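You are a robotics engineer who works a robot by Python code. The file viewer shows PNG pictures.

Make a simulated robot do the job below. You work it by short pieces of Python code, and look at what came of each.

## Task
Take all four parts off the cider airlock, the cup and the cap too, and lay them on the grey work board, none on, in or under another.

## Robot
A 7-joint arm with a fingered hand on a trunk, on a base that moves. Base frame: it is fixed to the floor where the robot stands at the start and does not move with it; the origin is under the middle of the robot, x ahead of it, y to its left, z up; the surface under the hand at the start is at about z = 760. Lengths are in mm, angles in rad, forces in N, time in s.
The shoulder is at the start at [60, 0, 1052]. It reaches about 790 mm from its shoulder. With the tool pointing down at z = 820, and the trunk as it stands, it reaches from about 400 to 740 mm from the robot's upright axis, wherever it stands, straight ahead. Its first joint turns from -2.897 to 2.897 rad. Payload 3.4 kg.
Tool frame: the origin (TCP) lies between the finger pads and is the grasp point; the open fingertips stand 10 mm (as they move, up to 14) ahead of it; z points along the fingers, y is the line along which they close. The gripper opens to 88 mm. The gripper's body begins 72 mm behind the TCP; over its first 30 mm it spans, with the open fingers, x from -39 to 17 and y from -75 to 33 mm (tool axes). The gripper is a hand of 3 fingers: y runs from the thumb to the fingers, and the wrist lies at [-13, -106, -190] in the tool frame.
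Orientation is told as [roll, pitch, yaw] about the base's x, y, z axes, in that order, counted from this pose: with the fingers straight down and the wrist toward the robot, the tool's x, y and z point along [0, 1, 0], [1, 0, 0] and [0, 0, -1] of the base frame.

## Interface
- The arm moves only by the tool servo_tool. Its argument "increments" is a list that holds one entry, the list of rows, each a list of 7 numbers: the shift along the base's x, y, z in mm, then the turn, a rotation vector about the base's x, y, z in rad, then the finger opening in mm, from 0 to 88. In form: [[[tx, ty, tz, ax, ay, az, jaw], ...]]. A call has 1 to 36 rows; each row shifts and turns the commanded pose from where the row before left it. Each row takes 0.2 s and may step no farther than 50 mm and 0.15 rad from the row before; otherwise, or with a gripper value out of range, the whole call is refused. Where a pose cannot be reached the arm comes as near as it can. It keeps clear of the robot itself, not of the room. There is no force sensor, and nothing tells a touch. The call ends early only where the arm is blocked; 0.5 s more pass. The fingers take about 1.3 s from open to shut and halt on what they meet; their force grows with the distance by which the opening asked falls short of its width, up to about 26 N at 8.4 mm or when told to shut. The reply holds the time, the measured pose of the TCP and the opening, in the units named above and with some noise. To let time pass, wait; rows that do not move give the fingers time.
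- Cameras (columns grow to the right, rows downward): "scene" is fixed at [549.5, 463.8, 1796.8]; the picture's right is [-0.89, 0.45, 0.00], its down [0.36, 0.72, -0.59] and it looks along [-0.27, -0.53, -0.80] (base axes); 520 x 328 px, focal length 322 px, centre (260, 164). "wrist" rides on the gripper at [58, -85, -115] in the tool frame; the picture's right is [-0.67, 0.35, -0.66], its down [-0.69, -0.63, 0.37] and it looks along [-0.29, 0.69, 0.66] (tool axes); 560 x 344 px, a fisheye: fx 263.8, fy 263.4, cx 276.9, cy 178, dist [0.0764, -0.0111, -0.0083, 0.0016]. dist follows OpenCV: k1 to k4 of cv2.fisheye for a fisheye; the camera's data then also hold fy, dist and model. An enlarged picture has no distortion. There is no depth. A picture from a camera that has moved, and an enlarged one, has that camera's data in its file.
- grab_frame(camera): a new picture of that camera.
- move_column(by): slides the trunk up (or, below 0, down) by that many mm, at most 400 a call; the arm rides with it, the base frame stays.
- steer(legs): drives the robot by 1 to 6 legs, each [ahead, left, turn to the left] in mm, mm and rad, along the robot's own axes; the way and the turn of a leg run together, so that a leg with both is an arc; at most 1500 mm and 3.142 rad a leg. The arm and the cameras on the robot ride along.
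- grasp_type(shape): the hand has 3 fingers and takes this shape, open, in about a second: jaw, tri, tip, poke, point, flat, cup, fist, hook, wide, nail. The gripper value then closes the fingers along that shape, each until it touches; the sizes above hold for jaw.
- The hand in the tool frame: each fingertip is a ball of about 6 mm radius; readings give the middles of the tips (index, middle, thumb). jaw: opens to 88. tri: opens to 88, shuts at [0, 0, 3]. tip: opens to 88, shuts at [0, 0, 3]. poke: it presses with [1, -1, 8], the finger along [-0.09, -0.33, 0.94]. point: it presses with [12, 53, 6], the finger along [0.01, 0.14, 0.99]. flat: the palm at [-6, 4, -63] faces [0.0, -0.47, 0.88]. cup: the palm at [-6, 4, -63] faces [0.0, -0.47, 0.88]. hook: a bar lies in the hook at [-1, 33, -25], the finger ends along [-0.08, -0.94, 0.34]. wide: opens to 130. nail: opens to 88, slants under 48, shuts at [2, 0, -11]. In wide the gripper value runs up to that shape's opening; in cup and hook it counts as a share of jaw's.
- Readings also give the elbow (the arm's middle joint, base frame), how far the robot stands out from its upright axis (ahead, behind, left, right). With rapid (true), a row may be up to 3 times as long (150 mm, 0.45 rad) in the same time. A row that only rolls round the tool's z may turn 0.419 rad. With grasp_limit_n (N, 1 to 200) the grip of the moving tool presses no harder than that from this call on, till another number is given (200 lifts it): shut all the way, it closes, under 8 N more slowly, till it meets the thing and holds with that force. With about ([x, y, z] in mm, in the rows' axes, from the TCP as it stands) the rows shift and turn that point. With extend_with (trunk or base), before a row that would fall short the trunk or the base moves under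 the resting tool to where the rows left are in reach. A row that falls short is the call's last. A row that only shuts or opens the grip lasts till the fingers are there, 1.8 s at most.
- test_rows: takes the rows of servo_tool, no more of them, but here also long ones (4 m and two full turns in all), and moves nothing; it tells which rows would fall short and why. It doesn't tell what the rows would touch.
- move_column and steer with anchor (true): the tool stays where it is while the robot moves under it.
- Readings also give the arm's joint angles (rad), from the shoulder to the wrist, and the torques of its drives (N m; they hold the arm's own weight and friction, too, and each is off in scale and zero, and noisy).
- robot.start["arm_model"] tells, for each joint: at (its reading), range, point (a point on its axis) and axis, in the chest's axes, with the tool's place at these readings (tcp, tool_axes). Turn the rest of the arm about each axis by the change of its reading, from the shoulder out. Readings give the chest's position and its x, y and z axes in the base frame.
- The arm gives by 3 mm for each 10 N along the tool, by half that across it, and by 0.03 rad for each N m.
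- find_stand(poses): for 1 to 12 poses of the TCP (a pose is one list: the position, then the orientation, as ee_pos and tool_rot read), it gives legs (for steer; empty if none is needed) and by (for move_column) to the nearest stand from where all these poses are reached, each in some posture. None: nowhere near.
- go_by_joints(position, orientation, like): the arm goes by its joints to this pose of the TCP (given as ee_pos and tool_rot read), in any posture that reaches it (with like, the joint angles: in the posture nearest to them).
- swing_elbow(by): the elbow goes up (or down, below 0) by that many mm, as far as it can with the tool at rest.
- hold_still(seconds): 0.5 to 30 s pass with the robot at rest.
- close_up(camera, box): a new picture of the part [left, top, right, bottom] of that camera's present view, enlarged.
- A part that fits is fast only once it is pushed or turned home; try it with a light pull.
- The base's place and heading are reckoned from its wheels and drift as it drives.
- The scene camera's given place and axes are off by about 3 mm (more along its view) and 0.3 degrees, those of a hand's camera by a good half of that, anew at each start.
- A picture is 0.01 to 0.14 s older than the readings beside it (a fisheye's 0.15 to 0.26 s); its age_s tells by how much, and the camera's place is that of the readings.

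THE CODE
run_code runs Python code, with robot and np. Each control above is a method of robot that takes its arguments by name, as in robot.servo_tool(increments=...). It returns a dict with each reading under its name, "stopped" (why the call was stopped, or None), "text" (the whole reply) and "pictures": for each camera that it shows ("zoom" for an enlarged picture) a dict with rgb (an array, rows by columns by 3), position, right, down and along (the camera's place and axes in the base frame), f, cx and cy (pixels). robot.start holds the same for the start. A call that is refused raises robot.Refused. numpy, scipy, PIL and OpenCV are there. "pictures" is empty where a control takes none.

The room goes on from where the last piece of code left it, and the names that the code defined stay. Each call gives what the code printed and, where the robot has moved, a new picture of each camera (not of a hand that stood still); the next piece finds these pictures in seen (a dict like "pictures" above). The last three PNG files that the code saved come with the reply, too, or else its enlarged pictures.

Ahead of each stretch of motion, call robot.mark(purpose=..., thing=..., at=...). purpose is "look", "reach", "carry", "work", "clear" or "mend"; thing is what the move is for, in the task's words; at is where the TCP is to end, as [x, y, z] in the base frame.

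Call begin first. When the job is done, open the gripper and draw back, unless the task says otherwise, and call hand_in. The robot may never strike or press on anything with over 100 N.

Request:
begin()

```text
The code runs in /workdir/runs/start0.
time: 0.0
ee_pos: [242.9, -237.2, 1311.2]
tool_rot: [0.0, -0.003, 0.0]
opening: 87.4
shape: jaw
fingertips: [[5.1, 49.3, 1.8], [-8.6, 49.0, 3.0], [-0.5, -50.1, 1.1]]
joint angles: [1.367, -0.084, 0.087, 1.122, 0.646, 1.827, -1.021]
joint torques: [0.11, -4.53, -0.05, -3.92, 0.42, -0.18, -0.02]
elbow: [66.5, -10.9, 1311.2]
trunk travel left (down, up): [-525.0, 65.0]
robot x, y, heading: [0.2, 1.9, 0.002]
stands out: [307.0, 265.0, 272.0, 299.0]
chest position: [0.2, -0.0, 1051.2]
chest axes: [[1.0, 0.0, 0.0008], [0.0, 1.0, -0.0002], [-0.0008, 0.0002, 1.0]]
at 0 s; pictures: scene, wrist
```

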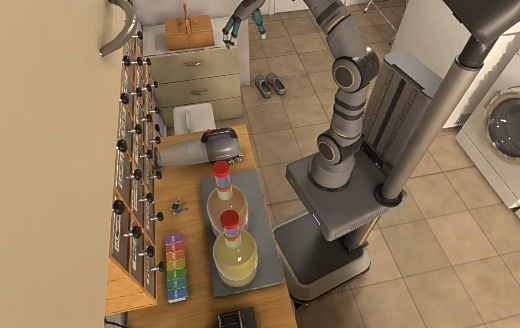

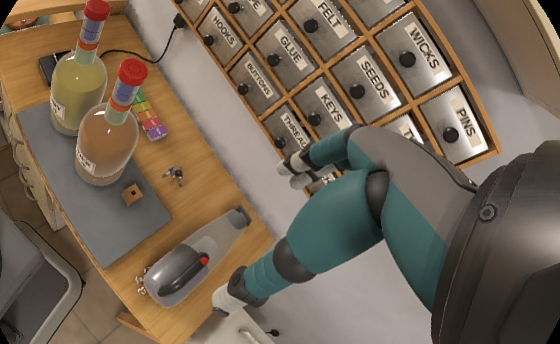

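```python
from PIL import Image
import json
print({k:v for k,v in robot.start.items() if k not in('pictures',)})
for k,p in robot.start['pictures'].items():
    print(k,{a:b for a,b in p.items() if a!='rgb'})
r=robot.close_up(camera='scene',box=[180,150,290,300])
Image.fromarray(r['pictures']['zoom']['rgb']).save('a.png')
print({a:b for a,b in r['pictures']['zoom'].items() if a!='rgb'})
r=robot.close_up(camera='wrist',box=[30,0,190,220])
Image.fromarray(r['pictures']['zoom']['rgb']).save('b.png')
print({a:b for a,b in r['pictures']['zoom'].items() if a!='rgb'})
```

```text
{'stopped': None, 'text': 'time: 0.0\nee_pos: [242.9, -237.2, 1311.2]\ntool_rot: [0.0, -0.003, 0.0]\nopening: 87.4\nshape: jaw\nfingertips: [[5.1, 49.3, 1.8], [-8.6, 49.0, 3.0], [-0.5, -50.1, 1.1]]\njoint angles: [1.367, -0.084, 0.087, 1.122, 0.646, 1.827, -1.021]\njoint torques: [0.11, -4.53, -0.05, -3.92, 0.42, -0.18, -0.02]\nelbow: [66.5, -10.9, 1311.2]\ntrunk travel left (down, up): [-525.0, 65.0]\nrobot x, y, heading: [0.2, 1.9, 0.002]\nstands out: [307.0, 265.0, 272.0, 299.0]\nchest position: [0.2, -0.0, 1051.2]\nchest axes: [[1.0, 0.0, 0.0008], [0.0, 1.0, -0.0002], [-0.0008, 0.0002, 1.0]]', 'time': 0.0, 'ee_pos': [242.9, -237.2, 1311.2], 'tool_rot': [0.0, -0.003, 0.0], 'opening': 87.4, 'shape': 'jaw', 'fingertips': [[5.1, 49.3, 1.8], [-8.6, 49.0, 3.0], [-0.5, -50.1, 1.1]], 'joint angles': [1.367, -0.084, 0.087, 1.122, 0.646, 1.827, -1.021], 'joint torques': [0.11, -4.53, -0.05, -3.92, 0.42, -0.18, -0.02], 'elbow': [66.5, -10.9, 1311.2], 'trunk travel left (down, up)': [-525.0, 65.0], 'robot x, y, heading': [0.2, 1.9, 0.002], 'stands out': [307.0, 265.0, 272.0, 299.0], 'chest position': [0.2, -0.0, 1051.2], 'chest axes': [[1.0, 0.0, 0.0008], [0.0, 1.0, -0.0002], [-0.0008, 0.0002, 1.0]], 'arm_model':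 {'at': [1.36677, -0.08395, 0.08779, 1.12277, 0.64612, 1.82719, -1.02067], 'range': [[-2.86234, 2.86234], [-1.46608, 2.05949], [-2.56563, 2.56563], [0.03491, 2.56563], [-2.86234, 2.86234], [-2.00713, 2.00713], [-3.00197, 3.00197]], 'point': [[60.7, -0.2, -153.2], [60.8, -0.2, 0.3], [59.5, 6.2, 78.2], [66.4, -11.6, 262.6], [86.7, -76.9, 342.5], [139.9, -251.1, 449.5], [182.0, -251.1, 393.5]], 'axis': [[-0.0008, 0.0002, -1.0], [0.9792, 0.2027, -0.0007], [-0.0162, 0.0818, 0.9965], [0.9578, 0.2875, -0.008], [0.2518, -0.8247, 0.5065], [0.6811, 0.5228, 0.5127], [0.6013, 0.0003, -0.799]], 'slides': [False, False, False, False, False, False, False], 'tcp': [245.6, -238.3, 259.6], 'tool_axes': [[-0.0001, 1.0, 0.0003], [1.0, 0.0001, -0.0007], [-0.0007, 0.0003, -1.0]]}}
scene {'position': array([ 549.5,  463.8, 1796.8]), 'right': array([-0.8938,  0.4485,  0.    ]), 'down': array([ 0.361 ,  0.7193, -0.5936]), 'along': array([-0.2663, -0.5306, -0.8047]), 'f': 322.3, 'cx': 260.0, 'cy': 164.0, 'age_s': 0.088}
wrist {'position': array([ 158.4, -179.8, 1427.1]), 'right': array([ 0.3494, -0.6692,  0.6558]), 'down': array([-0.6292, -0.6862, -0.3651]), 'along': array([ 0.6943, -0.285 , -0.6609]), 'f': 263.8, 'cx': 276.9, 'cy': 178.0, 'fy': 263.4, 'dist': array([ 0.0764, -0.0111, -0.0083,  0.0016]), 'model': 'fisheye', 'age_s': 0.196}
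{'position': array([ 549.5,  463.8, 1796.8]), 'right': array([-0.8938,  0.4485,  0.    ]), 'down': array([ 0.361 ,  0.7193, -0.5936]), 'along': array([-0.2663, -0.5306, -0.8047]), 'f': 704.9, 'cx': 314.7, 'cy': 30.6, 'age_s': 0.088}
{'position': array([ 158.4, -179.8, 1427.1]), 'right': array([ 0.3494, -0.6692,  0.6558]), 'down': array([-0.6292, -0.6862, -0.3651]), 'along': array([ 0.6943, -0.285 , -0.6609]), 'f': 423.8, 'cx': 677.5, 'cy': 469.5, 'age_s': 0.196}
at 0 s; pictures: a.png, b.png
```

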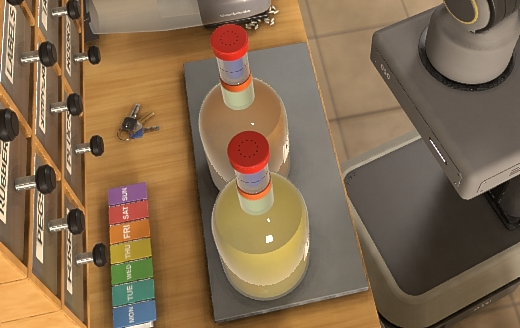

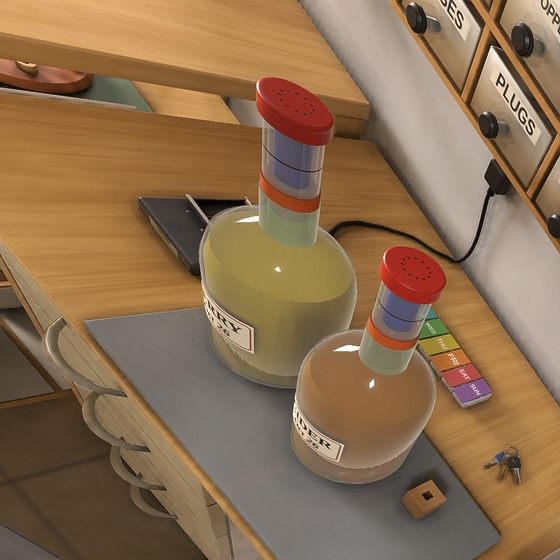

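```python
Z={}
def cu(cam,box,name):
    r=robot.close_up(camera=cam,box=box)
    p=r['pictures']['zoom']; Z[name]=p
    Image.fromarray(p['rgb']).save(name+'.png')
    print(name,p['rgb'].shape,{a:b for a,b in p.items() if a!='rgb'})
    return p
cu('scene',[195,155,250,210],'s1')
cu('wrist',[95,50,165,130],'w1')
cu('wrist',[65,130,175,220],'w2')
```

```text
s1 (328, 520, 3) {'position': array([ 549.5,  463.8, 1796.8]), 'right': array([-0.8938,  0.4485,  0.    ]), 'down': array([ 0.361 ,  0.7193, -0.5936]), 'along': array([-0.2663, -0.5306, -0.8047]), 'f': 1922.3, 'cx': 483.6, 'cy': 53.7, 'age_s': 0.088}
w1 (560, 560, 3) {'position': array([ 158.4, -179.8, 1427.1]), 'right': array([ 0.3494, -0.6692,  0.6558]), 'down': array([-0.6292, -0.6862, -0.3651]), 'along': array([ 0.6943, -0.285 , -0.6609]), 'f': 1363.5, 'cx': 1170.0, 'cy': 822.9, 'age_s': 0.196}
w2 (560, 560, 3) {'position': array([ 158.4, -179.8, 1427.1]), 'right': array([ 0.3494, -0.6692,  0.6558]), 'down': array([-0.6292, -0.6862, -0.3651]), 'along': array([ 0.6943, -0.285 , -0.6609]), 'f': 959.4, 'cx': 945.4, 'cy': 293.4, 'age_s': 0.196}
at 0 s; pictures: s1.png, w1.png, w2.png
```

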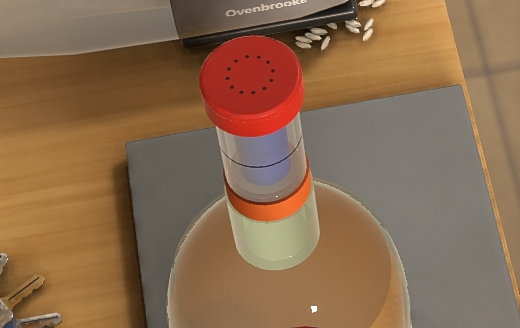

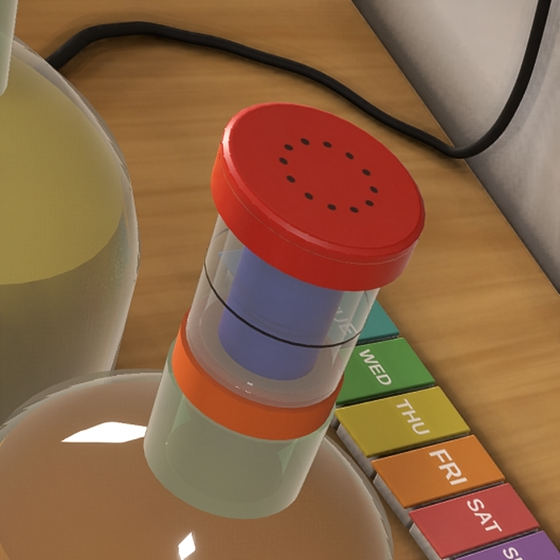

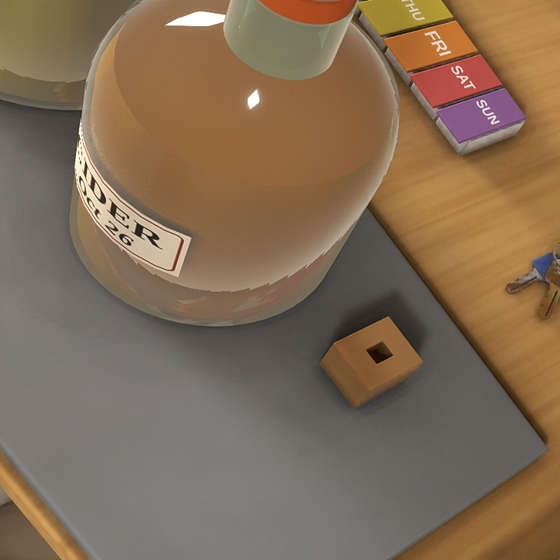

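```python
import cv2
from scipy.spatial.transform import Rotation as Rot
def ray(p,u,v):
    if p.get('model')=='fisheye':
        K=np.array([[p['f'],0,p['cx']],[0,p['fy'],p['cy']],[0,0,1.]])
        x,y=cv2.fisheye.undistortPoints(np.array([[[u,v]]],float),K,np.array(p['dist'],float))[0,0]
    else:
        x=(u-p['cx'])/p['f'];y=(v-p['cy'])/p['f']
    d=np.array(p['along'])+x*np.array(p['right'])+y*np.array(p['down'])
    return np.array(p['position'],float),d/np.linalg.norm(d)
def proj(p,X):
    X=np.atleast_2d(np.array(X,float))-np.array(p['position'])
    c=np.stack([X@np.array(p['right']),X@np.array(p['down']),X@np.array(p['along'])],1)
    if p.get('model')=='fisheye':
        r=np.hypot(c[:,0],c[:,1]);th=np.arctan2(r,c[:,2]);k=p['dist']
        td=th*(1+k[0]*th**2+k[1]*th**4+k[2]*th**6+k[3]*th**8)
        return np.stack([p['cx']+p['f']*td*c[:,0]/r,p['cy']+p['fy']*td*c[:,1]/r],1)
    return np.stack([p['cx']+p['f']*c[:,0]/c[:,2],p['cy']+p['f']*c[:,1]/c[:,2]],1)
def onz(p,u,v,z):
    o,d=ray(p,u,v);return o+d*(z-o[2])/d[2]
def tri(*obs):
    A=np.zeros((3,3));b=np.zeros(3)
    R=[ray(*o) for o in obs]
    for o,d in R:
        M=np.eye(3)-np.outer(d,d);A+=M;b+=M@o
    X=np.linalg.solve(A,b)
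    return X.round(1),[round(float(np.linalg.norm(np.cross(X-o,d))),1) for o,d in R]
print('cap top',tri((Z['s1'],250.5,74),(Z['w1'],329.5,175.5)))
print('board corner',tri((Z['s1'],127,143),(Z['w2'],546,447)))
cu('scene',[190,160,300,305],'s2')
cu('wrist',[0,80,200,290],'w3')
cu('wrist',[55,0,135,90],'w4')
```

```text
cap top (array([ 423.2,  -21.6, 1119.3]), [3.7, 3.7])
board corner (array([ 449.4, -253.3,  774.3]), [4.4, 4.4])
s2 (328, 520, 3) {'position': array([ 549.5,  463.8, 1796.8]), 'right': array([-0.8938,  0.4485,  0.    ]), 'down': array([ 0.361 ,  0.7193, -0.5936]), 'along': array([-0.2663, -0.5306, -0.8047]), 'f': 729.2, 'cx': 293.9, 'cy': 9.0, 'age_s': 0.088}
w3 (560, 560, 3) {'position': array([ 158.4, -179.8, 1427.1]), 'right': array([ 0.3494, -0.6692,  0.6558]), 'down': array([-0.6292, -0.6862, -0.3651]), 'along': array([ 0.6943, -0.285 , -0.6609]), 'f': 406.6, 'cx': 680.9, 'cy': 259.9, 'age_s': 0.196}
w4 (560, 560, 3) {'position': array([ 158.4, -179.8, 1427.1]), 'right': array([ 0.3494, -0.6692,  0.6558]), 'down': array([-0.6292, -0.6862, -0.3651]), 'along': array([ 0.6943, -0.285 , -0.6609]), 'f': 845.9, 'cx': 1068.9, 'cy': 867.4, 'age_s': 0.196}
at 0 s; pictures: s2.png, w3.png, w4.png
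```

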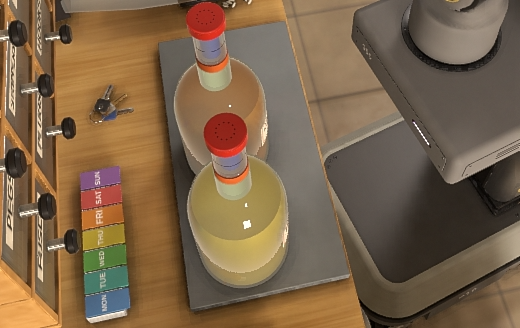

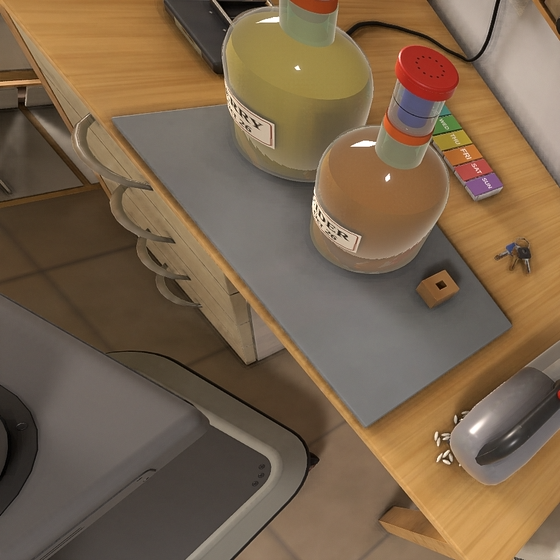

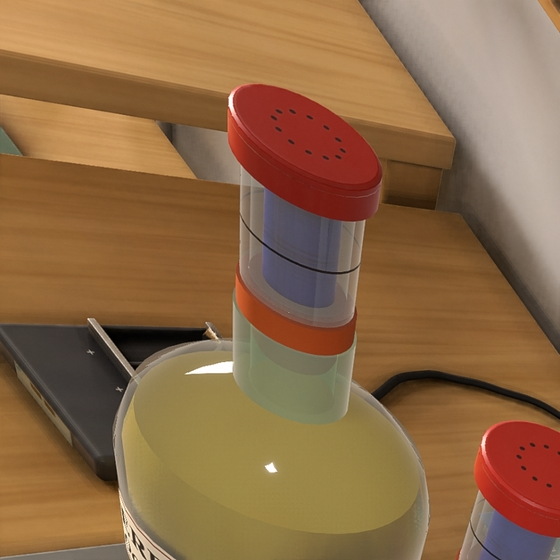

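```python
print(tri((Z['s2'],285,21),(Z['w3'],365,425)))
print(tri((Z['s2'],349,277),(Z['w3'],112,117)))
print(tri((Z['s2'],160,41),(Z['w3'],511,325)))
print('perry cap',tri((Z['s2'],226,131),(Z['w4'],309,134)))
for z in(760,768,775):
    print(z,[onz(Z['s2'],*q,z).round() for q in[(285,21),(349,277),(160,41),(190,309)]])
    print(z,[onz(Z['w3'],*q,z).round() for q in[(365,425),(112,117),(511,325)]])
print('block', onz(Z['w2'],379,352,800), onz(Z['w2'],358,406,768))
S=robot.start['pictures']
Image.fromarray(S['scene']['rgb']).resize((1560,984),Image.LANCZOS).save('a.png')
Image.fromarray(S['wrist']['rgb']).resize((1680,1032),Image.LANCZOS).save('b.png')
```

```text
(array([ 238.4, -199.2,  770.8]), [4.0, 4.0])
(array([349.8, 228.3, 766.9]), [3.3, 3.3])
(array([ 446.5, -252. ,  779.6]), [4.3, 4.3])
perry cap (array([ 460.3,  122.4, 1119.1]), [3.7, 3.7])
760 [array([ 232., -204.,  760.]), array([346., 228., 760.]), array([ 442., -262.,  760.]), array([559., 169., 760.])]
760 [array([ 243., -202.,  760.]), array([355., 231., 760.]), array([ 459., -257.,  760.])]
768 [array([ 234., -198.,  768.]), array([347., 230., 768.]), array([ 443., -256.,  768.]), array([559., 171., 768.])]
768 [array([ 242., -202.,  768.]), array([352., 226., 768.]), array([ 455., -256.,  768.])]
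775 [array([ 237., -194.,  775.]), array([349., 232., 775.]), array([ 443., -251.,  775.]), array([559., 173., 775.])]
775 [array([ 241., -201.,  775.]), array([350., 222., 775.]), array([ 452., -255.,  775.])]
block [ 421.80582535 -139.86560379  800.        ] [ 400.82493064 -153.4501875   768.        ]
at 0 s; pictures: a.png, b.png
```

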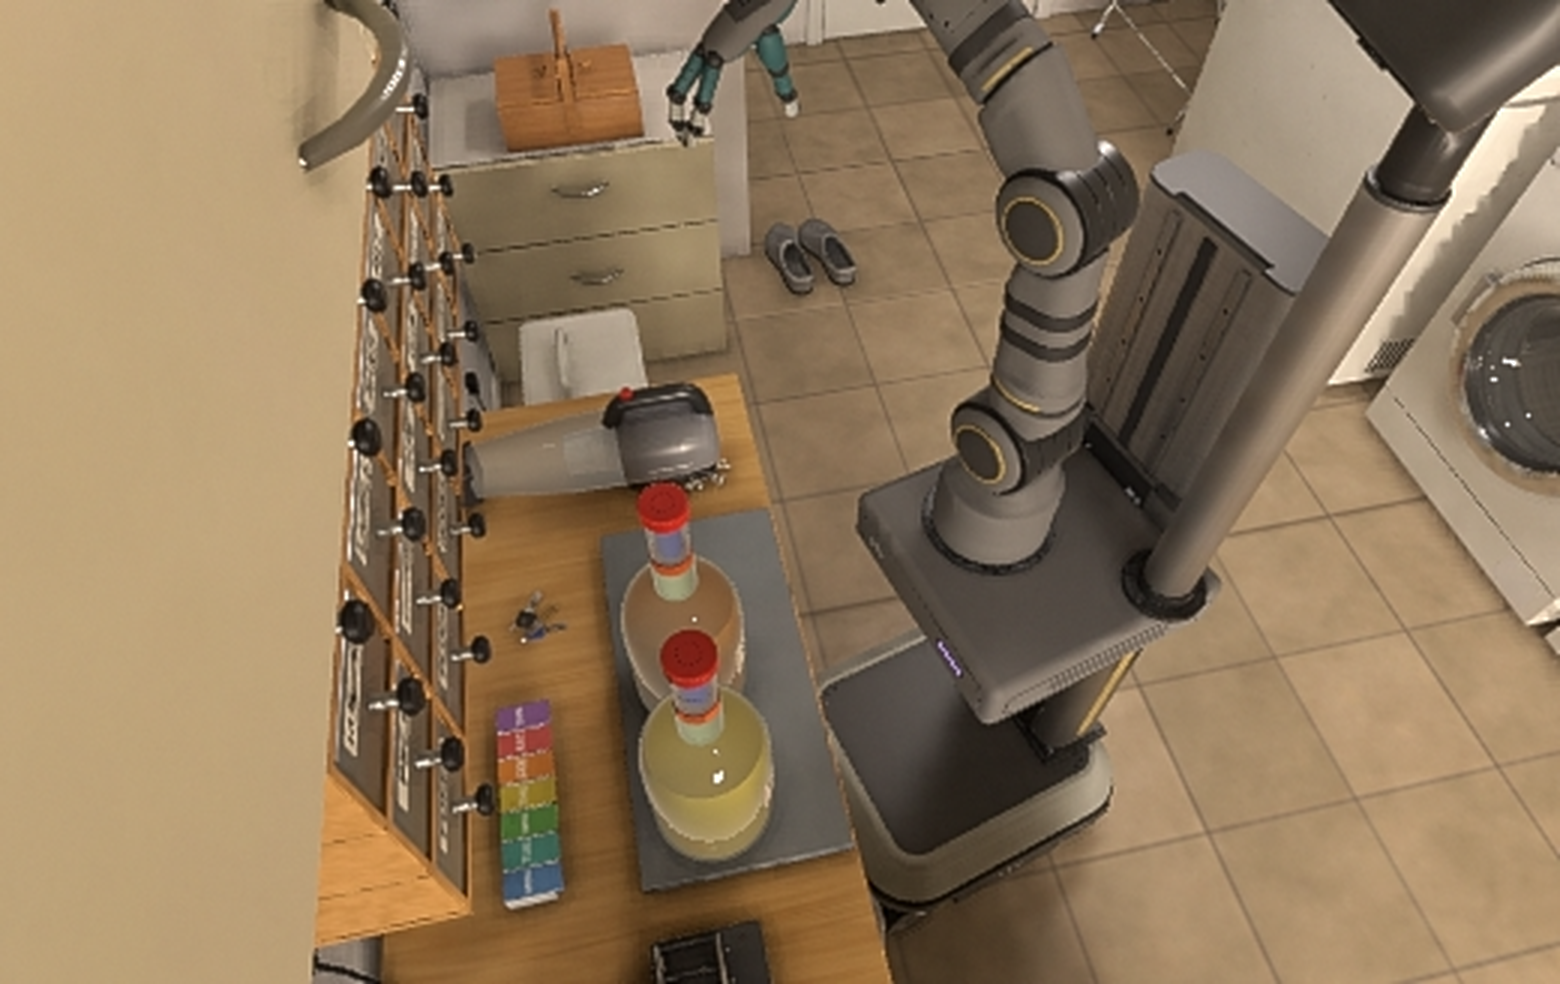

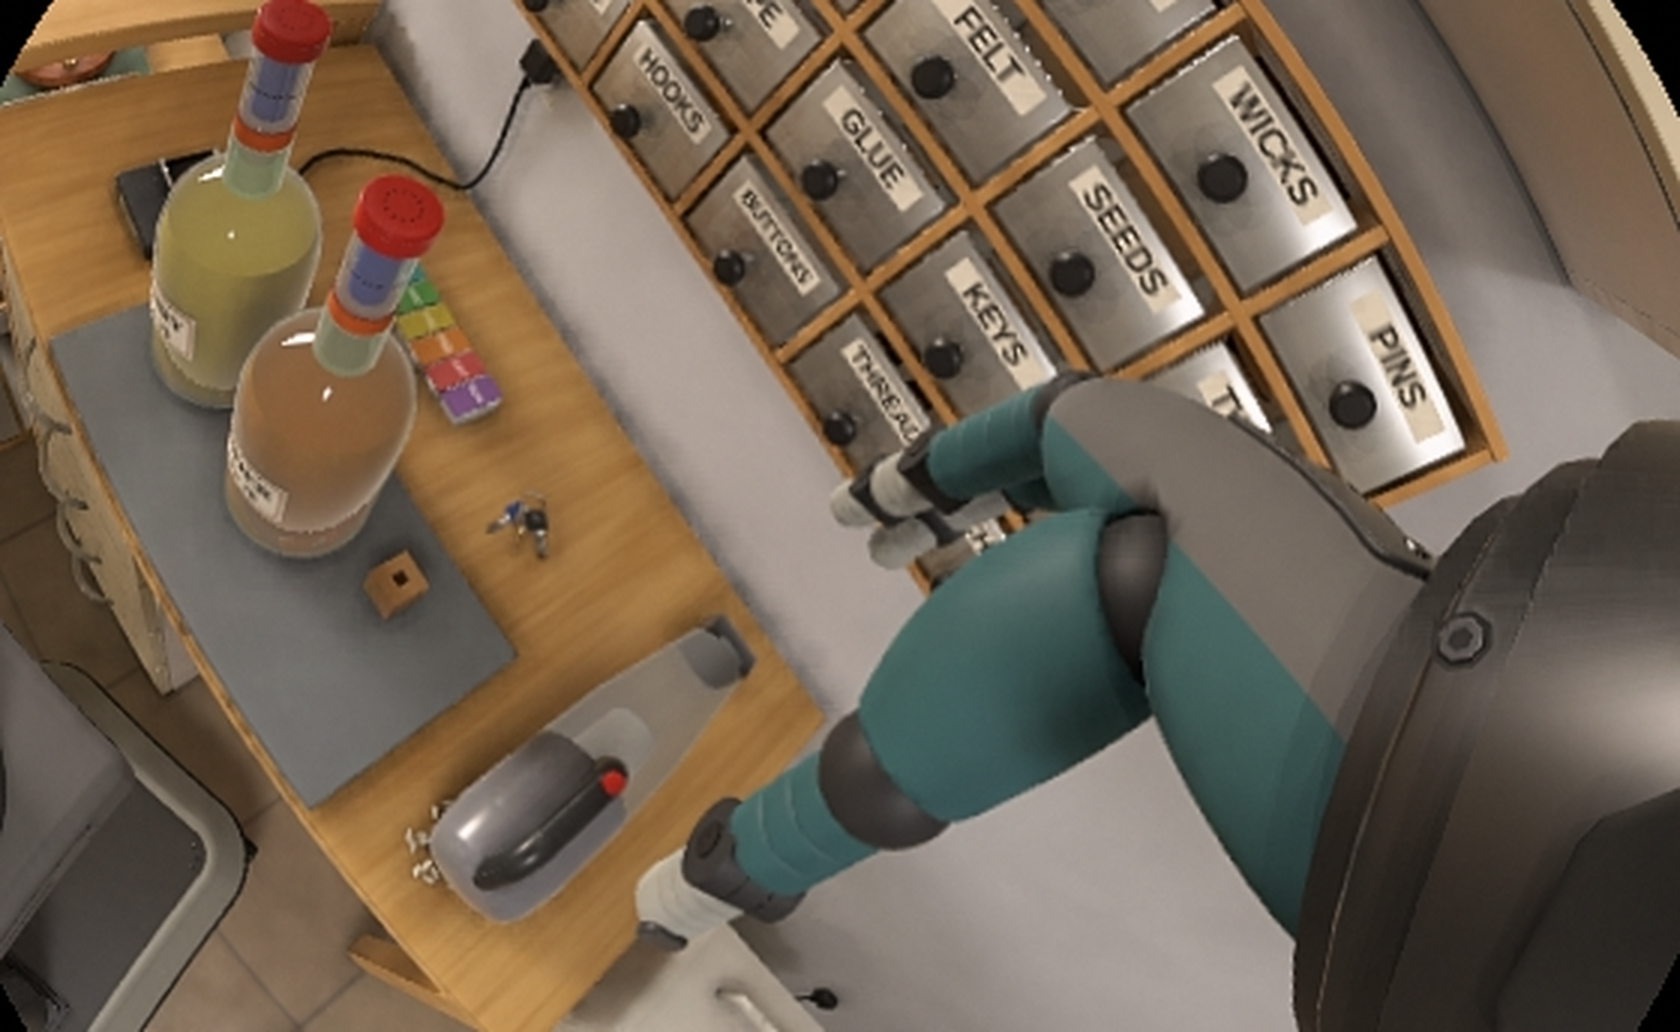

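```python
def cuu(cam,box,name,s=2):
    p=cu(cam,box,name)
    im=Image.fromarray(p['rgb']); im.resize((im.width*s,im.height*s),Image.LANCZOS).save(name+'.png'); return p
cuu('wrist',[102,74,150,126],'w5')
cuu('wrist',[68,10,112,66],'w6')
cuu('scene',[205,205,258,255],'s3')
```

```text
w5 (560, 560, 3) {'position': array([ 158.4, -179.8, 1427.1]), 'right': array([ 0.3494, -0.6692,  0.6558]), 'down': array([-0.6292, -0.6862, -0.3651]), 'along': array([ 0.6943, -0.285 , -0.6609]), 'f': 2056.8, 'cx': 1625.1, 'cy': 982.7, 'age_s': 0.196}
w6 (560, 560, 3) {'position': array([ 158.4, -179.8, 1427.1]), 'right': array([ 0.3494, -0.6692,  0.6558]), 'down': array([-0.6292, -0.6862, -0.3651]), 'along': array([ 0.6943, -0.285 , -0.6609]), 'f': 1403.3, 'cx': 1583.6, 'cy': 1265.0, 'age_s': 0.196}
s3 (328, 520, 3) {'position': array([ 549.5,  463.8, 1796.8]), 'right': array([-0.8938,  0.4485,  0.    ]), 'down': array([ 0.361 ,  0.7193, -0.5936]), 'along': array([-0.2663, -0.5306, -0.8047]), 'f': 2114.6, 'cx': 447.0, 'cy': -269.0, 'age_s': 0.088}
at 0 s; pictures: w5.png, w6.png, s3.png
```

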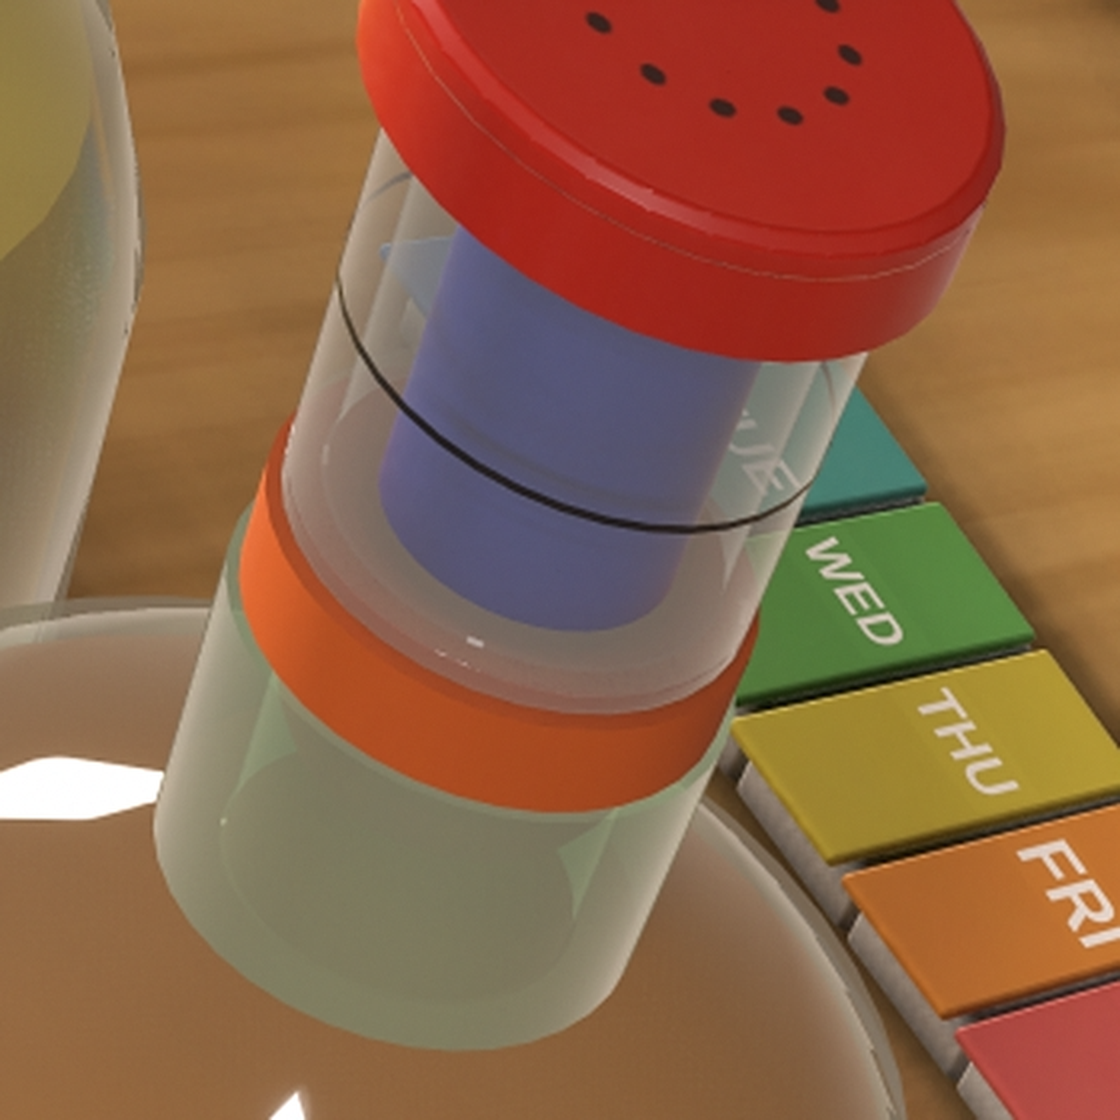

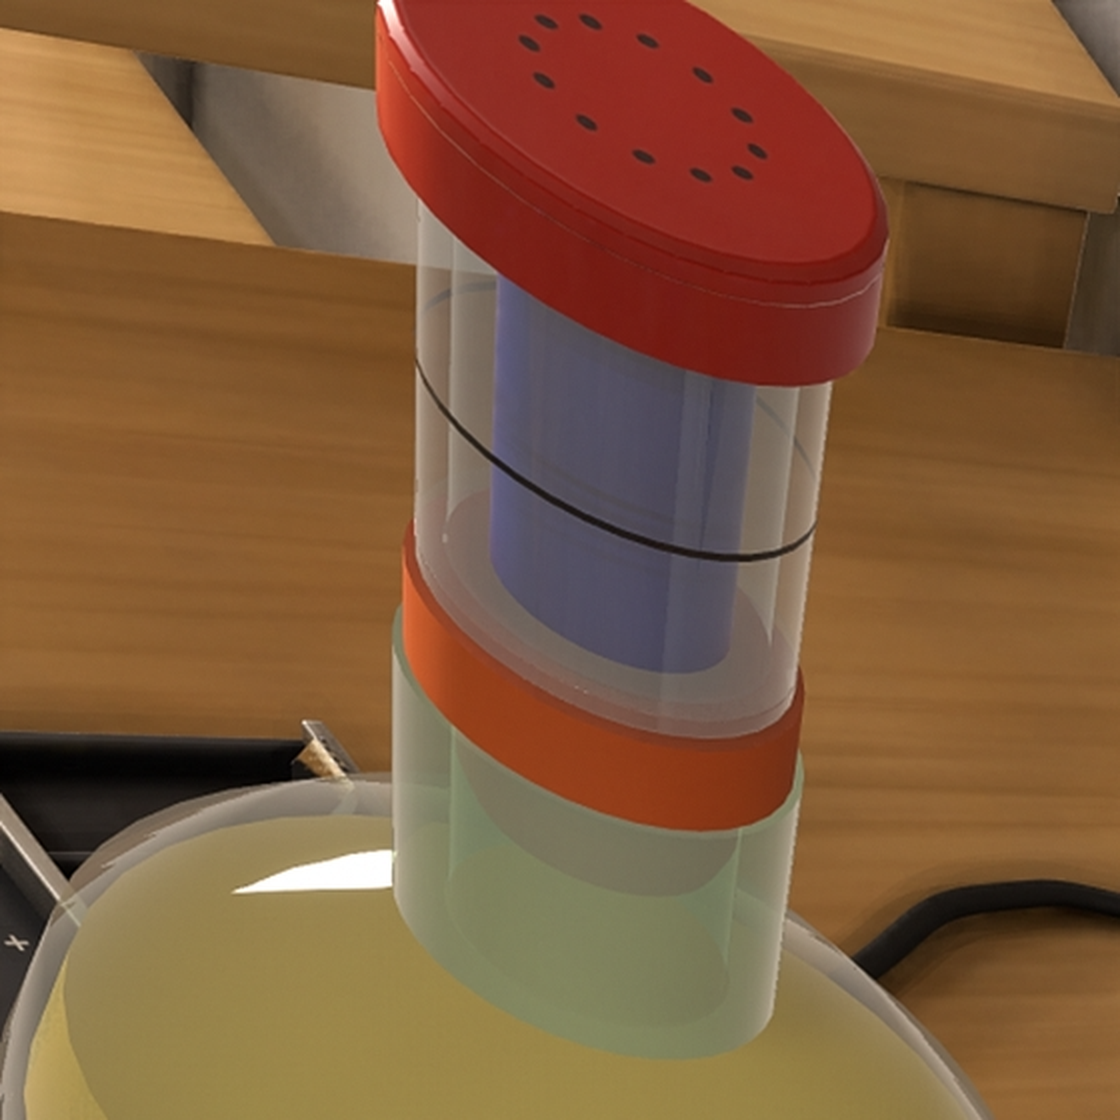

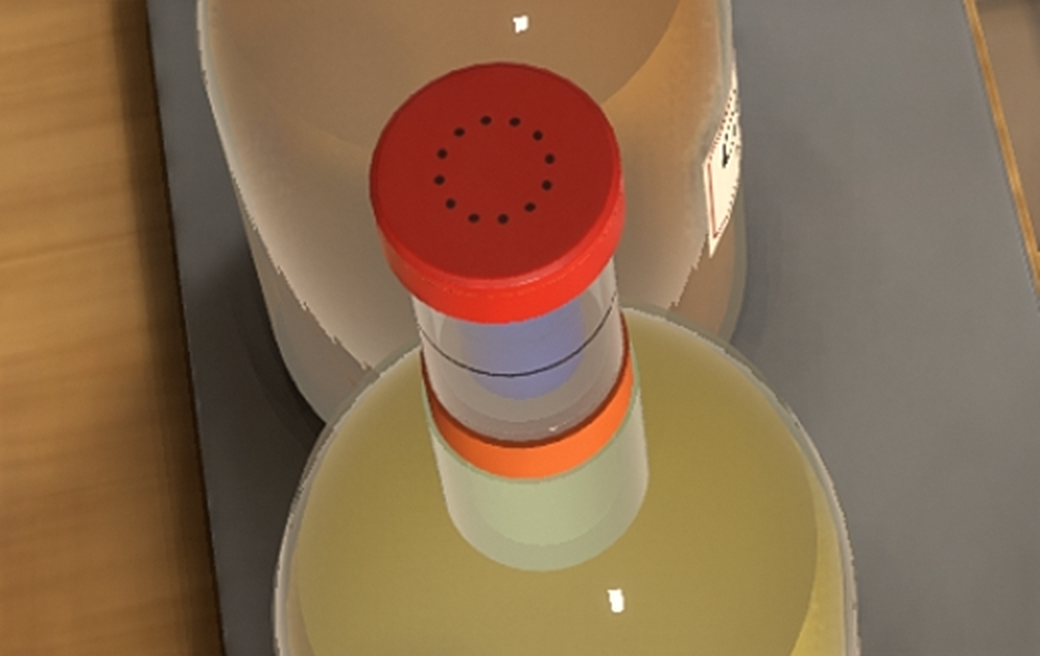

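```python
from scipy.optimize import least_squares
def fitcirc(p,pts,xy,z0,r0,s=1):
    def f(a):
        return [np.hypot(*(onz(p,u/s,v/s,a[0])[:2]-xy))-a[1] for u,v in pts]
    r=least_squares(f,[z0,r0]); return r.x.round(1),np.abs(r.fun).max().round(2)
C=onz(Z['w1'],329.5,175.5,1119);print(C)
xy=C[:2];p=Z['w5']
for n,pts,z0 in [('cap bottom',[(362,75),(400,160),(500,255),(640,330),(790,360),(880,345),(935,300)],1105),
 ('fill line',[(338,285),(380,380),(470,458),(580,510),(690,530),(780,512),(812,480)],1080),
 ('cup bottom',[(380,490),(410,552),(480,605),(570,630),(640,618),(672,585)],1060),
 ('body bottom',[(285,490),(320,580),(410,655),(520,702),(620,713),(700,690),(745,640)],1050),
 ('bung top',[(265,490),(300,590),(400,673),(520,722),(620,730),(710,700),(750,650)],1050),
 ('bung bottom',[(240,570),(275,670),(360,748),(470,798),(570,812),(660,795),(715,745)],1040),
 ('neck bottom',[(155,820),(190,920),(280,998),(380,1040),(470,1050),(560,1030),(615,990)],1000)]:
    print(n,fitcirc(p,pts,xy,z0,20,2))
C2=onz(Z['w4'],309,134,1119);print(C2)
p=Z['w6']
for n,pts,z0 in [('cap bottom',[(380,140),(420,205),(520,290),(640,352),(790,386),(850,370),(873,340)],1105),
 ('fill line',[(416,362),(470,440),(560,505),(650,543),(740,558),(800,543),(817,520)],1080),
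 ('cup bottom',[(492,565),(530,620),(600,658),(670,674),(720,662)],1060),
 ('bung top',[(404,560),(450,640),(540,707),(640,745),(720,750),(780,728),(802,690)],1050),
 ('bung bottom',[(404,650),(450,722),(530,780),(620,818),(700,829),(770,812),(795,780)],1040),
 ('plug bottom',[(465,775),(520,840),(600,882),(670,895),(715,880)],1020),
 ('neck bottom',[(394,890),(440,965),(530,1022),(620,1053),(690,1058),(750,1042),(772,1015)],1000)]:
    print(n,fitcirc(p,pts,C2[:2],z0,20,2))
# cabinet knobs
print(tri((S['scene'],469/3,331/3),(S['wrist'],838/3,427/3)),tri((S['scene'],472/3,420/3),(S['wrist'],838/3,427/3)),tri((S['scene'],473/3,525/3),(S['wrist'],730/3,268/3)),tri((S['scene'],472/3,420/3),(S['wrist'],730/3,268/3)))
```

```text
[ 427.0693945   -23.18446855 1119.        ]
cap bottom (array([1103.7,   22.5]), np.float64(0.28))
fill line (array([1075.2,   19.6]), np.float64(0.39))
cup bottom (array([1048. ,   12.2]), np.float64(0.25))
body bottom (array([1045.1,   19.2]), np.float64(0.47))
bung top (array([1043.1,   20.1]), np.float64(0.29))
bung bottom (array([1029.9,   20.4]), np.float64(0.46))
neck bottom (array([985.8,  21.2]), np.float64(0.39))
[ 464.011113    120.91358754 1119.        ]
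cap bottom (array([1103.2,   22.5]), np.float64(0.46))
fill line (array([1074.4,   19.3]), np.float64(0.1))
cup bottom (array([1047.3,   11.9]), np.float64(0.5))
bung top (array([1042.6,   19.7]), np.float64(0.7))
bung bottom (array([1029.5,   20.1]), np.float64(0.21))
plug bottom (array([1010.8,   14.1]), np.float64(0.4))
neck bottom (array([986.1,  21.2]), np.float64(0.23))
(array([ 514.6, -268.5, 1149.4]), [2.5, 2.5]) (array([ 553.1, -258.2, 1090. ]), [35.5, 35.5]) (array([ 591.1, -133.7, 1087.2]), [34.8, 34.8]) (array([ 543.6, -159.1, 1149. ]), [2.9, 2.9])
at 0 s; pictures: none, as the robot has not moved
```

```python
AM=robot.start['arm_model']
R0=np.array([[0,1,0],[1,0,0],[0,0,-1.]]).T
def rpy2R(r): return Rot.from_euler('xyz',r).as_matrix()@R0
def R2rpy(R): return Rot.from_matrix(R@R0.T).as_euler('xyz')
def fk(q,chest=np.array([0.2,0,1051.2]),cR=np.eye(3)):
    R=np.eye(3);t=np.zeros(3);pts=[]
    for i in range(7):
        a=np.array(AM['axis'][i]);a=a/np.linalg.norm(a);p=np.array(AM['point'][i])
        pts.append(R@p+t)
        Ri=Rot.from_rotvec(a*(q[i]-AM['at'][i])).as_matrix()
        t=R@(p-Ri@p)+t;R=R@Ri
    return cR@(R@np.array(AM['tcp'])+t)+chest,cR@R@np.array(AM['tool_axes']).T,np.array(pts)@cR.T+chest
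print(fk(robot.start['joint angles']))
def fs(poses):
    r=robot.find_stand(poses=poses); return r['text']
for yaw in(-0.25,0,0.4,0.8,1.3):
    print(yaw,'cap',fs([[425,-22,1112,0,0,yaw]]))
    for P in[(300,-160),(340,-110),(400,-205),(350,-190)]:
        print('   ',P,fs([[*P,778,0,0,yaw]]))
```

```text
(array([ 245.53903075, -238.53630561, 1311.02482449]), array([[ 8.05710955e-04,  9.99999843e-01, -4.04318539e-04],
       [ 9.99999379e-01, -8.06257151e-04, -8.31509054e-04],
       [-8.31904416e-04, -4.03678121e-04, -9.99999863e-01]]), array([[ 6.09000000e+01, -2.00000000e-01,  8.98000000e+02],
       [ 6.10000071e+01, -1.99994757e-01,  1.05150000e+03],
       [ 5.97006938e+01,  6.20413267e+00,  1.12939967e+03],
       [ 6.65688074e+01, -1.15961665e+01,  1.31380083e+03],
       [ 8.67791690e+01, -7.68547868e+01,  1.39375735e+03],
       [ 1.39771392e+02, -2.51025602e+02,  1.50090785e+03],
       [ 1.81887910e+02, -2.51127111e+02,  1.44492037e+03]]))
-0.25 cap legs: []
by: 0.0
    (300, -160) legs: [[-75.0, 0.0, 0.0]]
by: 0.0
    (340, -110) legs: [[0.0, 75.0, 0.0]]
by: 0.0
    (400, -205) legs: []
by: 0.0
    (350, -190) legs: []
by: 0.0
0 cap legs: []
by: 0.0
    (300, -160) legs: []
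by: 0.0
    (340, -110) legs: [[-75.0, 0.0, 0.0]]
by: 0.0
    (400, -205) legs: []
by: 0.0
    (350, -190) legs: []
by: 0.0
0.4 cap legs: []
by: 0.0
    (300, -160) legs: []
by: 0.0
    (340, -110) legs: []
by: 0.0
    (400, -205) legs: []
by: 0.0
    (350, -190) legs: []
by: 0.0
0.8 cap legs: []
by: 0.0
    (300, -160) legs: []
by: 0.0
    (340, -110) legs: []
by: 0.0
    (400, -205) legs: []
by: 0.0
    (350, -190) legs: []
by: 0.0
1.3 cap legs: []
by: 0.0
    (300, -160) legs: []
by: 0.0
    (340, -110) legs: []
by: 0.0
    (400, -205) legs: []
by: 0.0
    (350, -190) legs: []
by: 0.0
at 0 s; pictures: scene, wrist
```

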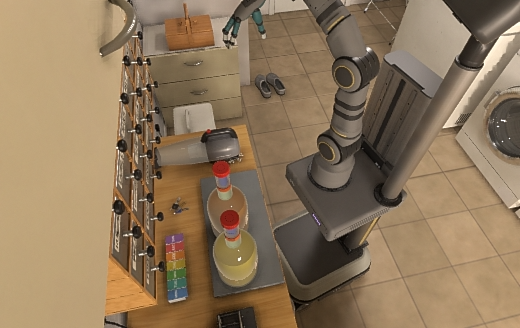

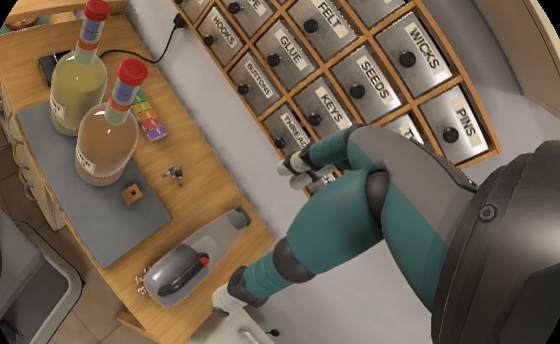

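```python
print('vac button',tri((S['scene'],626/3,394/3),(S['wrist'],612/3,782/3)))
print('vac near side',[onz(S['scene'],u/3,v/3,790).round() for u,v in[(470,505),(620,490),(715,470)]])
print('vac wrist',[onz(S['wrist'],u/3,v/3,810).round() for u,v in[(432,840),(550,730),(700,628),(510,920)]])
print('chest',[onz(S['scene'],u/3,v/3,890).round() for u,v in[(862,495),(1000,690),(1215,580)]])
O=np.array([240,-200.]);eu=np.array([0.253,0.967]);ev=np.array([0.967,-0.253])
def B(u,v): return O+u*eu+v*ev
cmd={'p':np.array([242.9,-237.2,1311.2]),'R':rpy2R([0,0,0]),'j':88.}
def mkrows(wps,start=None):
    # wps: (pos,R,jaw,step_mm[,step_rad])
    st=start or cmd
    p,R,j=st['p'].copy(),st['R'].copy(),st['j'];rows=[]
    for w in wps:
        P=np.array(w[0],float) if w[0] is not None else p
        R2=R if w[1] is None else (rpy2R(w[1]) if np.ndim(w[1])==1 else w[1])
        j2=j if w[2] is None else w[2]
        sm=w[3] if len(w)>3 else 40; sr=w[4] if len(w)>4 else 0.13
        rv=Rot.from_matrix(R2@R.T).as_rotvec()
        n=int(max(1,np.ceil(np.linalg.norm(P-p)/sm-1e-9),np.ceil(np.linalg.norm(rv)/sr-1e-9)))
        for i in range(n): rows.append([*map(float,(P-p)/n),*map(float,rv/n),float(j+(j2-j)*(i+1)/n)])
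        p,R,j=P,R2,j2
    return rows,{'p':p,'R':R,'j':j}
def test(wps,start=None):
    rows,_=mkrows([(w[0],w[1],w[2],1000,1.5) for w in wps],start)
    return robot.test_rows(increments=[rows])['text']
last=None
def show(r):
    for k in('time','stopped','ee_pos','tool_rot','opening','fingertips','joint angles','joint torques','elbow','chest position'): print(k,r.get(k))
def go(wps,**kw):
    global cmd,last
    rows,end=mkrows(wps)
    for i in range(0,len(rows),36):
        r=robot.servo_tool(increments=[rows[i:i+36]],**kw); last=r
        if r['stopped']:
            print('STOPPED',r['text']); cmd={'p':np.array(r['ee_pos']),'R':rpy2R(r['tool_rot']),'j':rows[i][6]}; return r
    cmd=end; show(r); return r
for yaw in(0,0.4,0.8):
  for uv in[(35,180),(40,40),(110,50)]:
    P=B(*uv)
    print(yaw,uv,P.round(),test([([425,-22,1160],[0,0,yaw],70),([425,-22,1112],None,70),([425,-22,1160],None,70),([*P,1100],None,70),([*P,778],None,70)]))
```

```text
vac button (array([ 360.6, -345. ,  909.9]), [4.5, 4.5])
vac near side [array([ 581., -360.,  790.]), array([ 400., -296.,  790.]), array([ 277., -271.,  790.])]
vac wrist [array([ 275., -286.,  810.]), array([ 405., -312.,  810.]), array([ 583., -374.,  810.]), array([ 260., -370.,  810.])]
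chest [array([166., -87., 890.]), array([162., 188., 890.]), array([-122.,  186.,  890.])]
0 (35, 180) [ 423. -212.] every row is in reach
fingertips at the last pose, as now bent (base frame): [[474.0, -208.0, 776.0], [475.0, -222.0, 775.0], [375.0, -213.0, 777.0]]
0 (40, 40) [ 289. -171.] would fall short: row 5 (row 5: joint 4 at its end (1 is at the shoulder); short by 146.0 mm and 0.0 rad; another posture of the arm reaches the last pose; with extend_with the robot looks for a place from which the rows are in reach)
fingertips at the last pose, as now bent (base frame): [[340.0, -167.0, 776.0], [341.0, -181.0, 775.0], [241.0, -172.0, 777.0]]
0 (110, 50) [ 316. -106.] would fall short: row 5 (row 5: joint 4 at its end (1 is at the shoulder); short by 213.0 mm and 0.0 rad; the last pose is in reach with the trunk moved by 50.0 mm; with extend_with the robot looks for a place from which the rows are in reach)
fingertips at the last pose, as now bent (base frame): [[367.0, -102.0, 776.0], [368.0, -116.0, 775.0], [268.0, -107.0, 777.0]]
0.4 (35, 180) [ 423. -212.] every row is in reach
fingertips at the last pose, as now bent (base frame): [[468.0, -189.0, 776.0], [474.0, -201.0, 775.0], [379.0, -232.0, 777.0]]
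0.4 (40, 40) [ 289. -171.] every row is in reach
fingertips at the last pose, as now bent (base frame): [[334.0, -149.0, 776.0], [340.0, -161.0, 775.0], [244.0, -192.0, 777.0]]
0.4 (110, 50) [ 316. -106.] every row is in reach
fingertips at the last pose, as now bent (base frame): [[361.0, -83.0, 776.0], [367.0, -96.0, 775.0], [272.0, -127.0, 777.0]]
0.8 (35, 180) [ 423. -212.] every row is in reach
fingertips at the last pose, as now bent (base frame): [[455.0, -174.0, 776.0], [466.0, -183.0, 775.0], [390.0, -248.0, 777.0]]
0.8 (40, 40) [ 289. -171.] every row is in reach
fingertips at the last pose, as now bent (base frame): [[321.0, -134.0, 776.0], [332.0, -143.0, 775.0], [256.0, -208.0, 777.0]]
0.8 (110, 50) [ 316. -106.] every row is in reach
fingertips at the last pose, as now bent (base frame): [[348.0, -69.0, 776.0], [359.0, -78.0, 775.0], [283.0, -143.0, 777.0]]
at 0 s; pictures: scene, wrist
```

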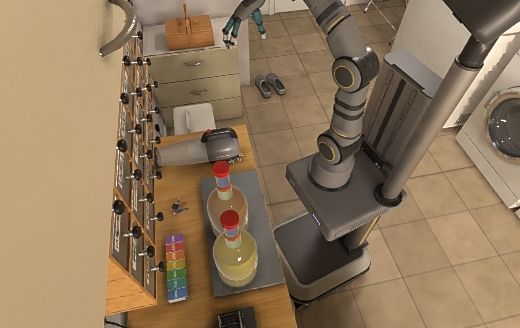

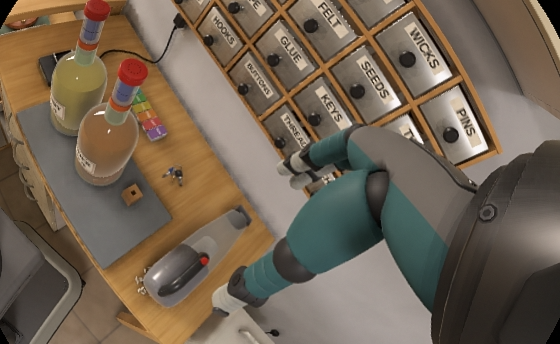

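```python
robot.mark(purpose='reach',thing='cap of the cider airlock',at=[425,-22,1108])
r=go([([425,-22,1155],[0,0,0.45],70,35)])
```

```text
time 3.3
stopped None
ee_pos [427.0, -23.0, 1156.1]
tool_rot [0.004, 0.002, 0.452]
opening 68.7
fingertips [[6.0, 41.6, 3.4], [-9.7, 40.9, 3.0], [-0.3, -41.9, 1.8]]
joint angles [1.044, -0.272, 0.614, 1.794, 0.688, 1.192, -1.002]
joint torques [0.15, -2.06, -0.91, -5.32, 0.37, -0.23, -0.03]
elbow [55.1, 46.0, 1310.5]
chest position [0.5, 0.3, 1051.3]
at 3 s; pictures: scene, wrist
```

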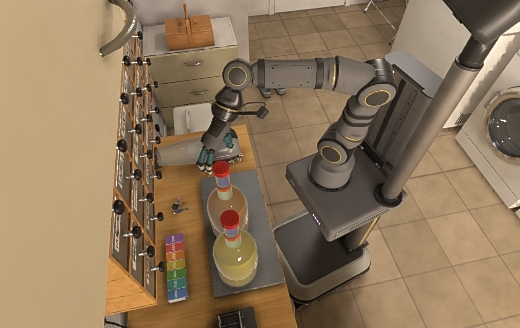

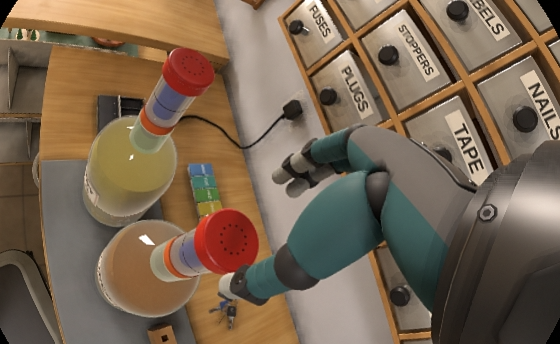

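```python
cuu('wrist',[140,190,270,300],'w7')
cuu('scene',[190,130,255,200],'s4')
```

```text
w7 (560, 560, 3) {'position': array([ 324.8,   -9.6, 1271.2]), 'right': array([ 0.6066, -0.4523,  0.6538]), 'down': array([-0.2678, -0.8905, -0.3677]), 'along': array([ 0.7486,  0.0479, -0.6613]), 'f': 982.2, 'cx': 585.4, 'cy': -3.8, 'age_s': 0.168}
s4 (328, 520, 3) {'position': array([ 549.5,  463.8, 1796.8]), 'right': array([-0.8938,  0.4485,  0.    ]), 'down': array([ 0.361 ,  0.7193, -0.5936]), 'along': array([-0.2663, -0.5306, -0.8047]), 'f': 1510.4, 'cx': 435.7, 'cy': 159.3, 'age_s': 0.094}
at 3 s; pictures: w7.png, s4.png
```

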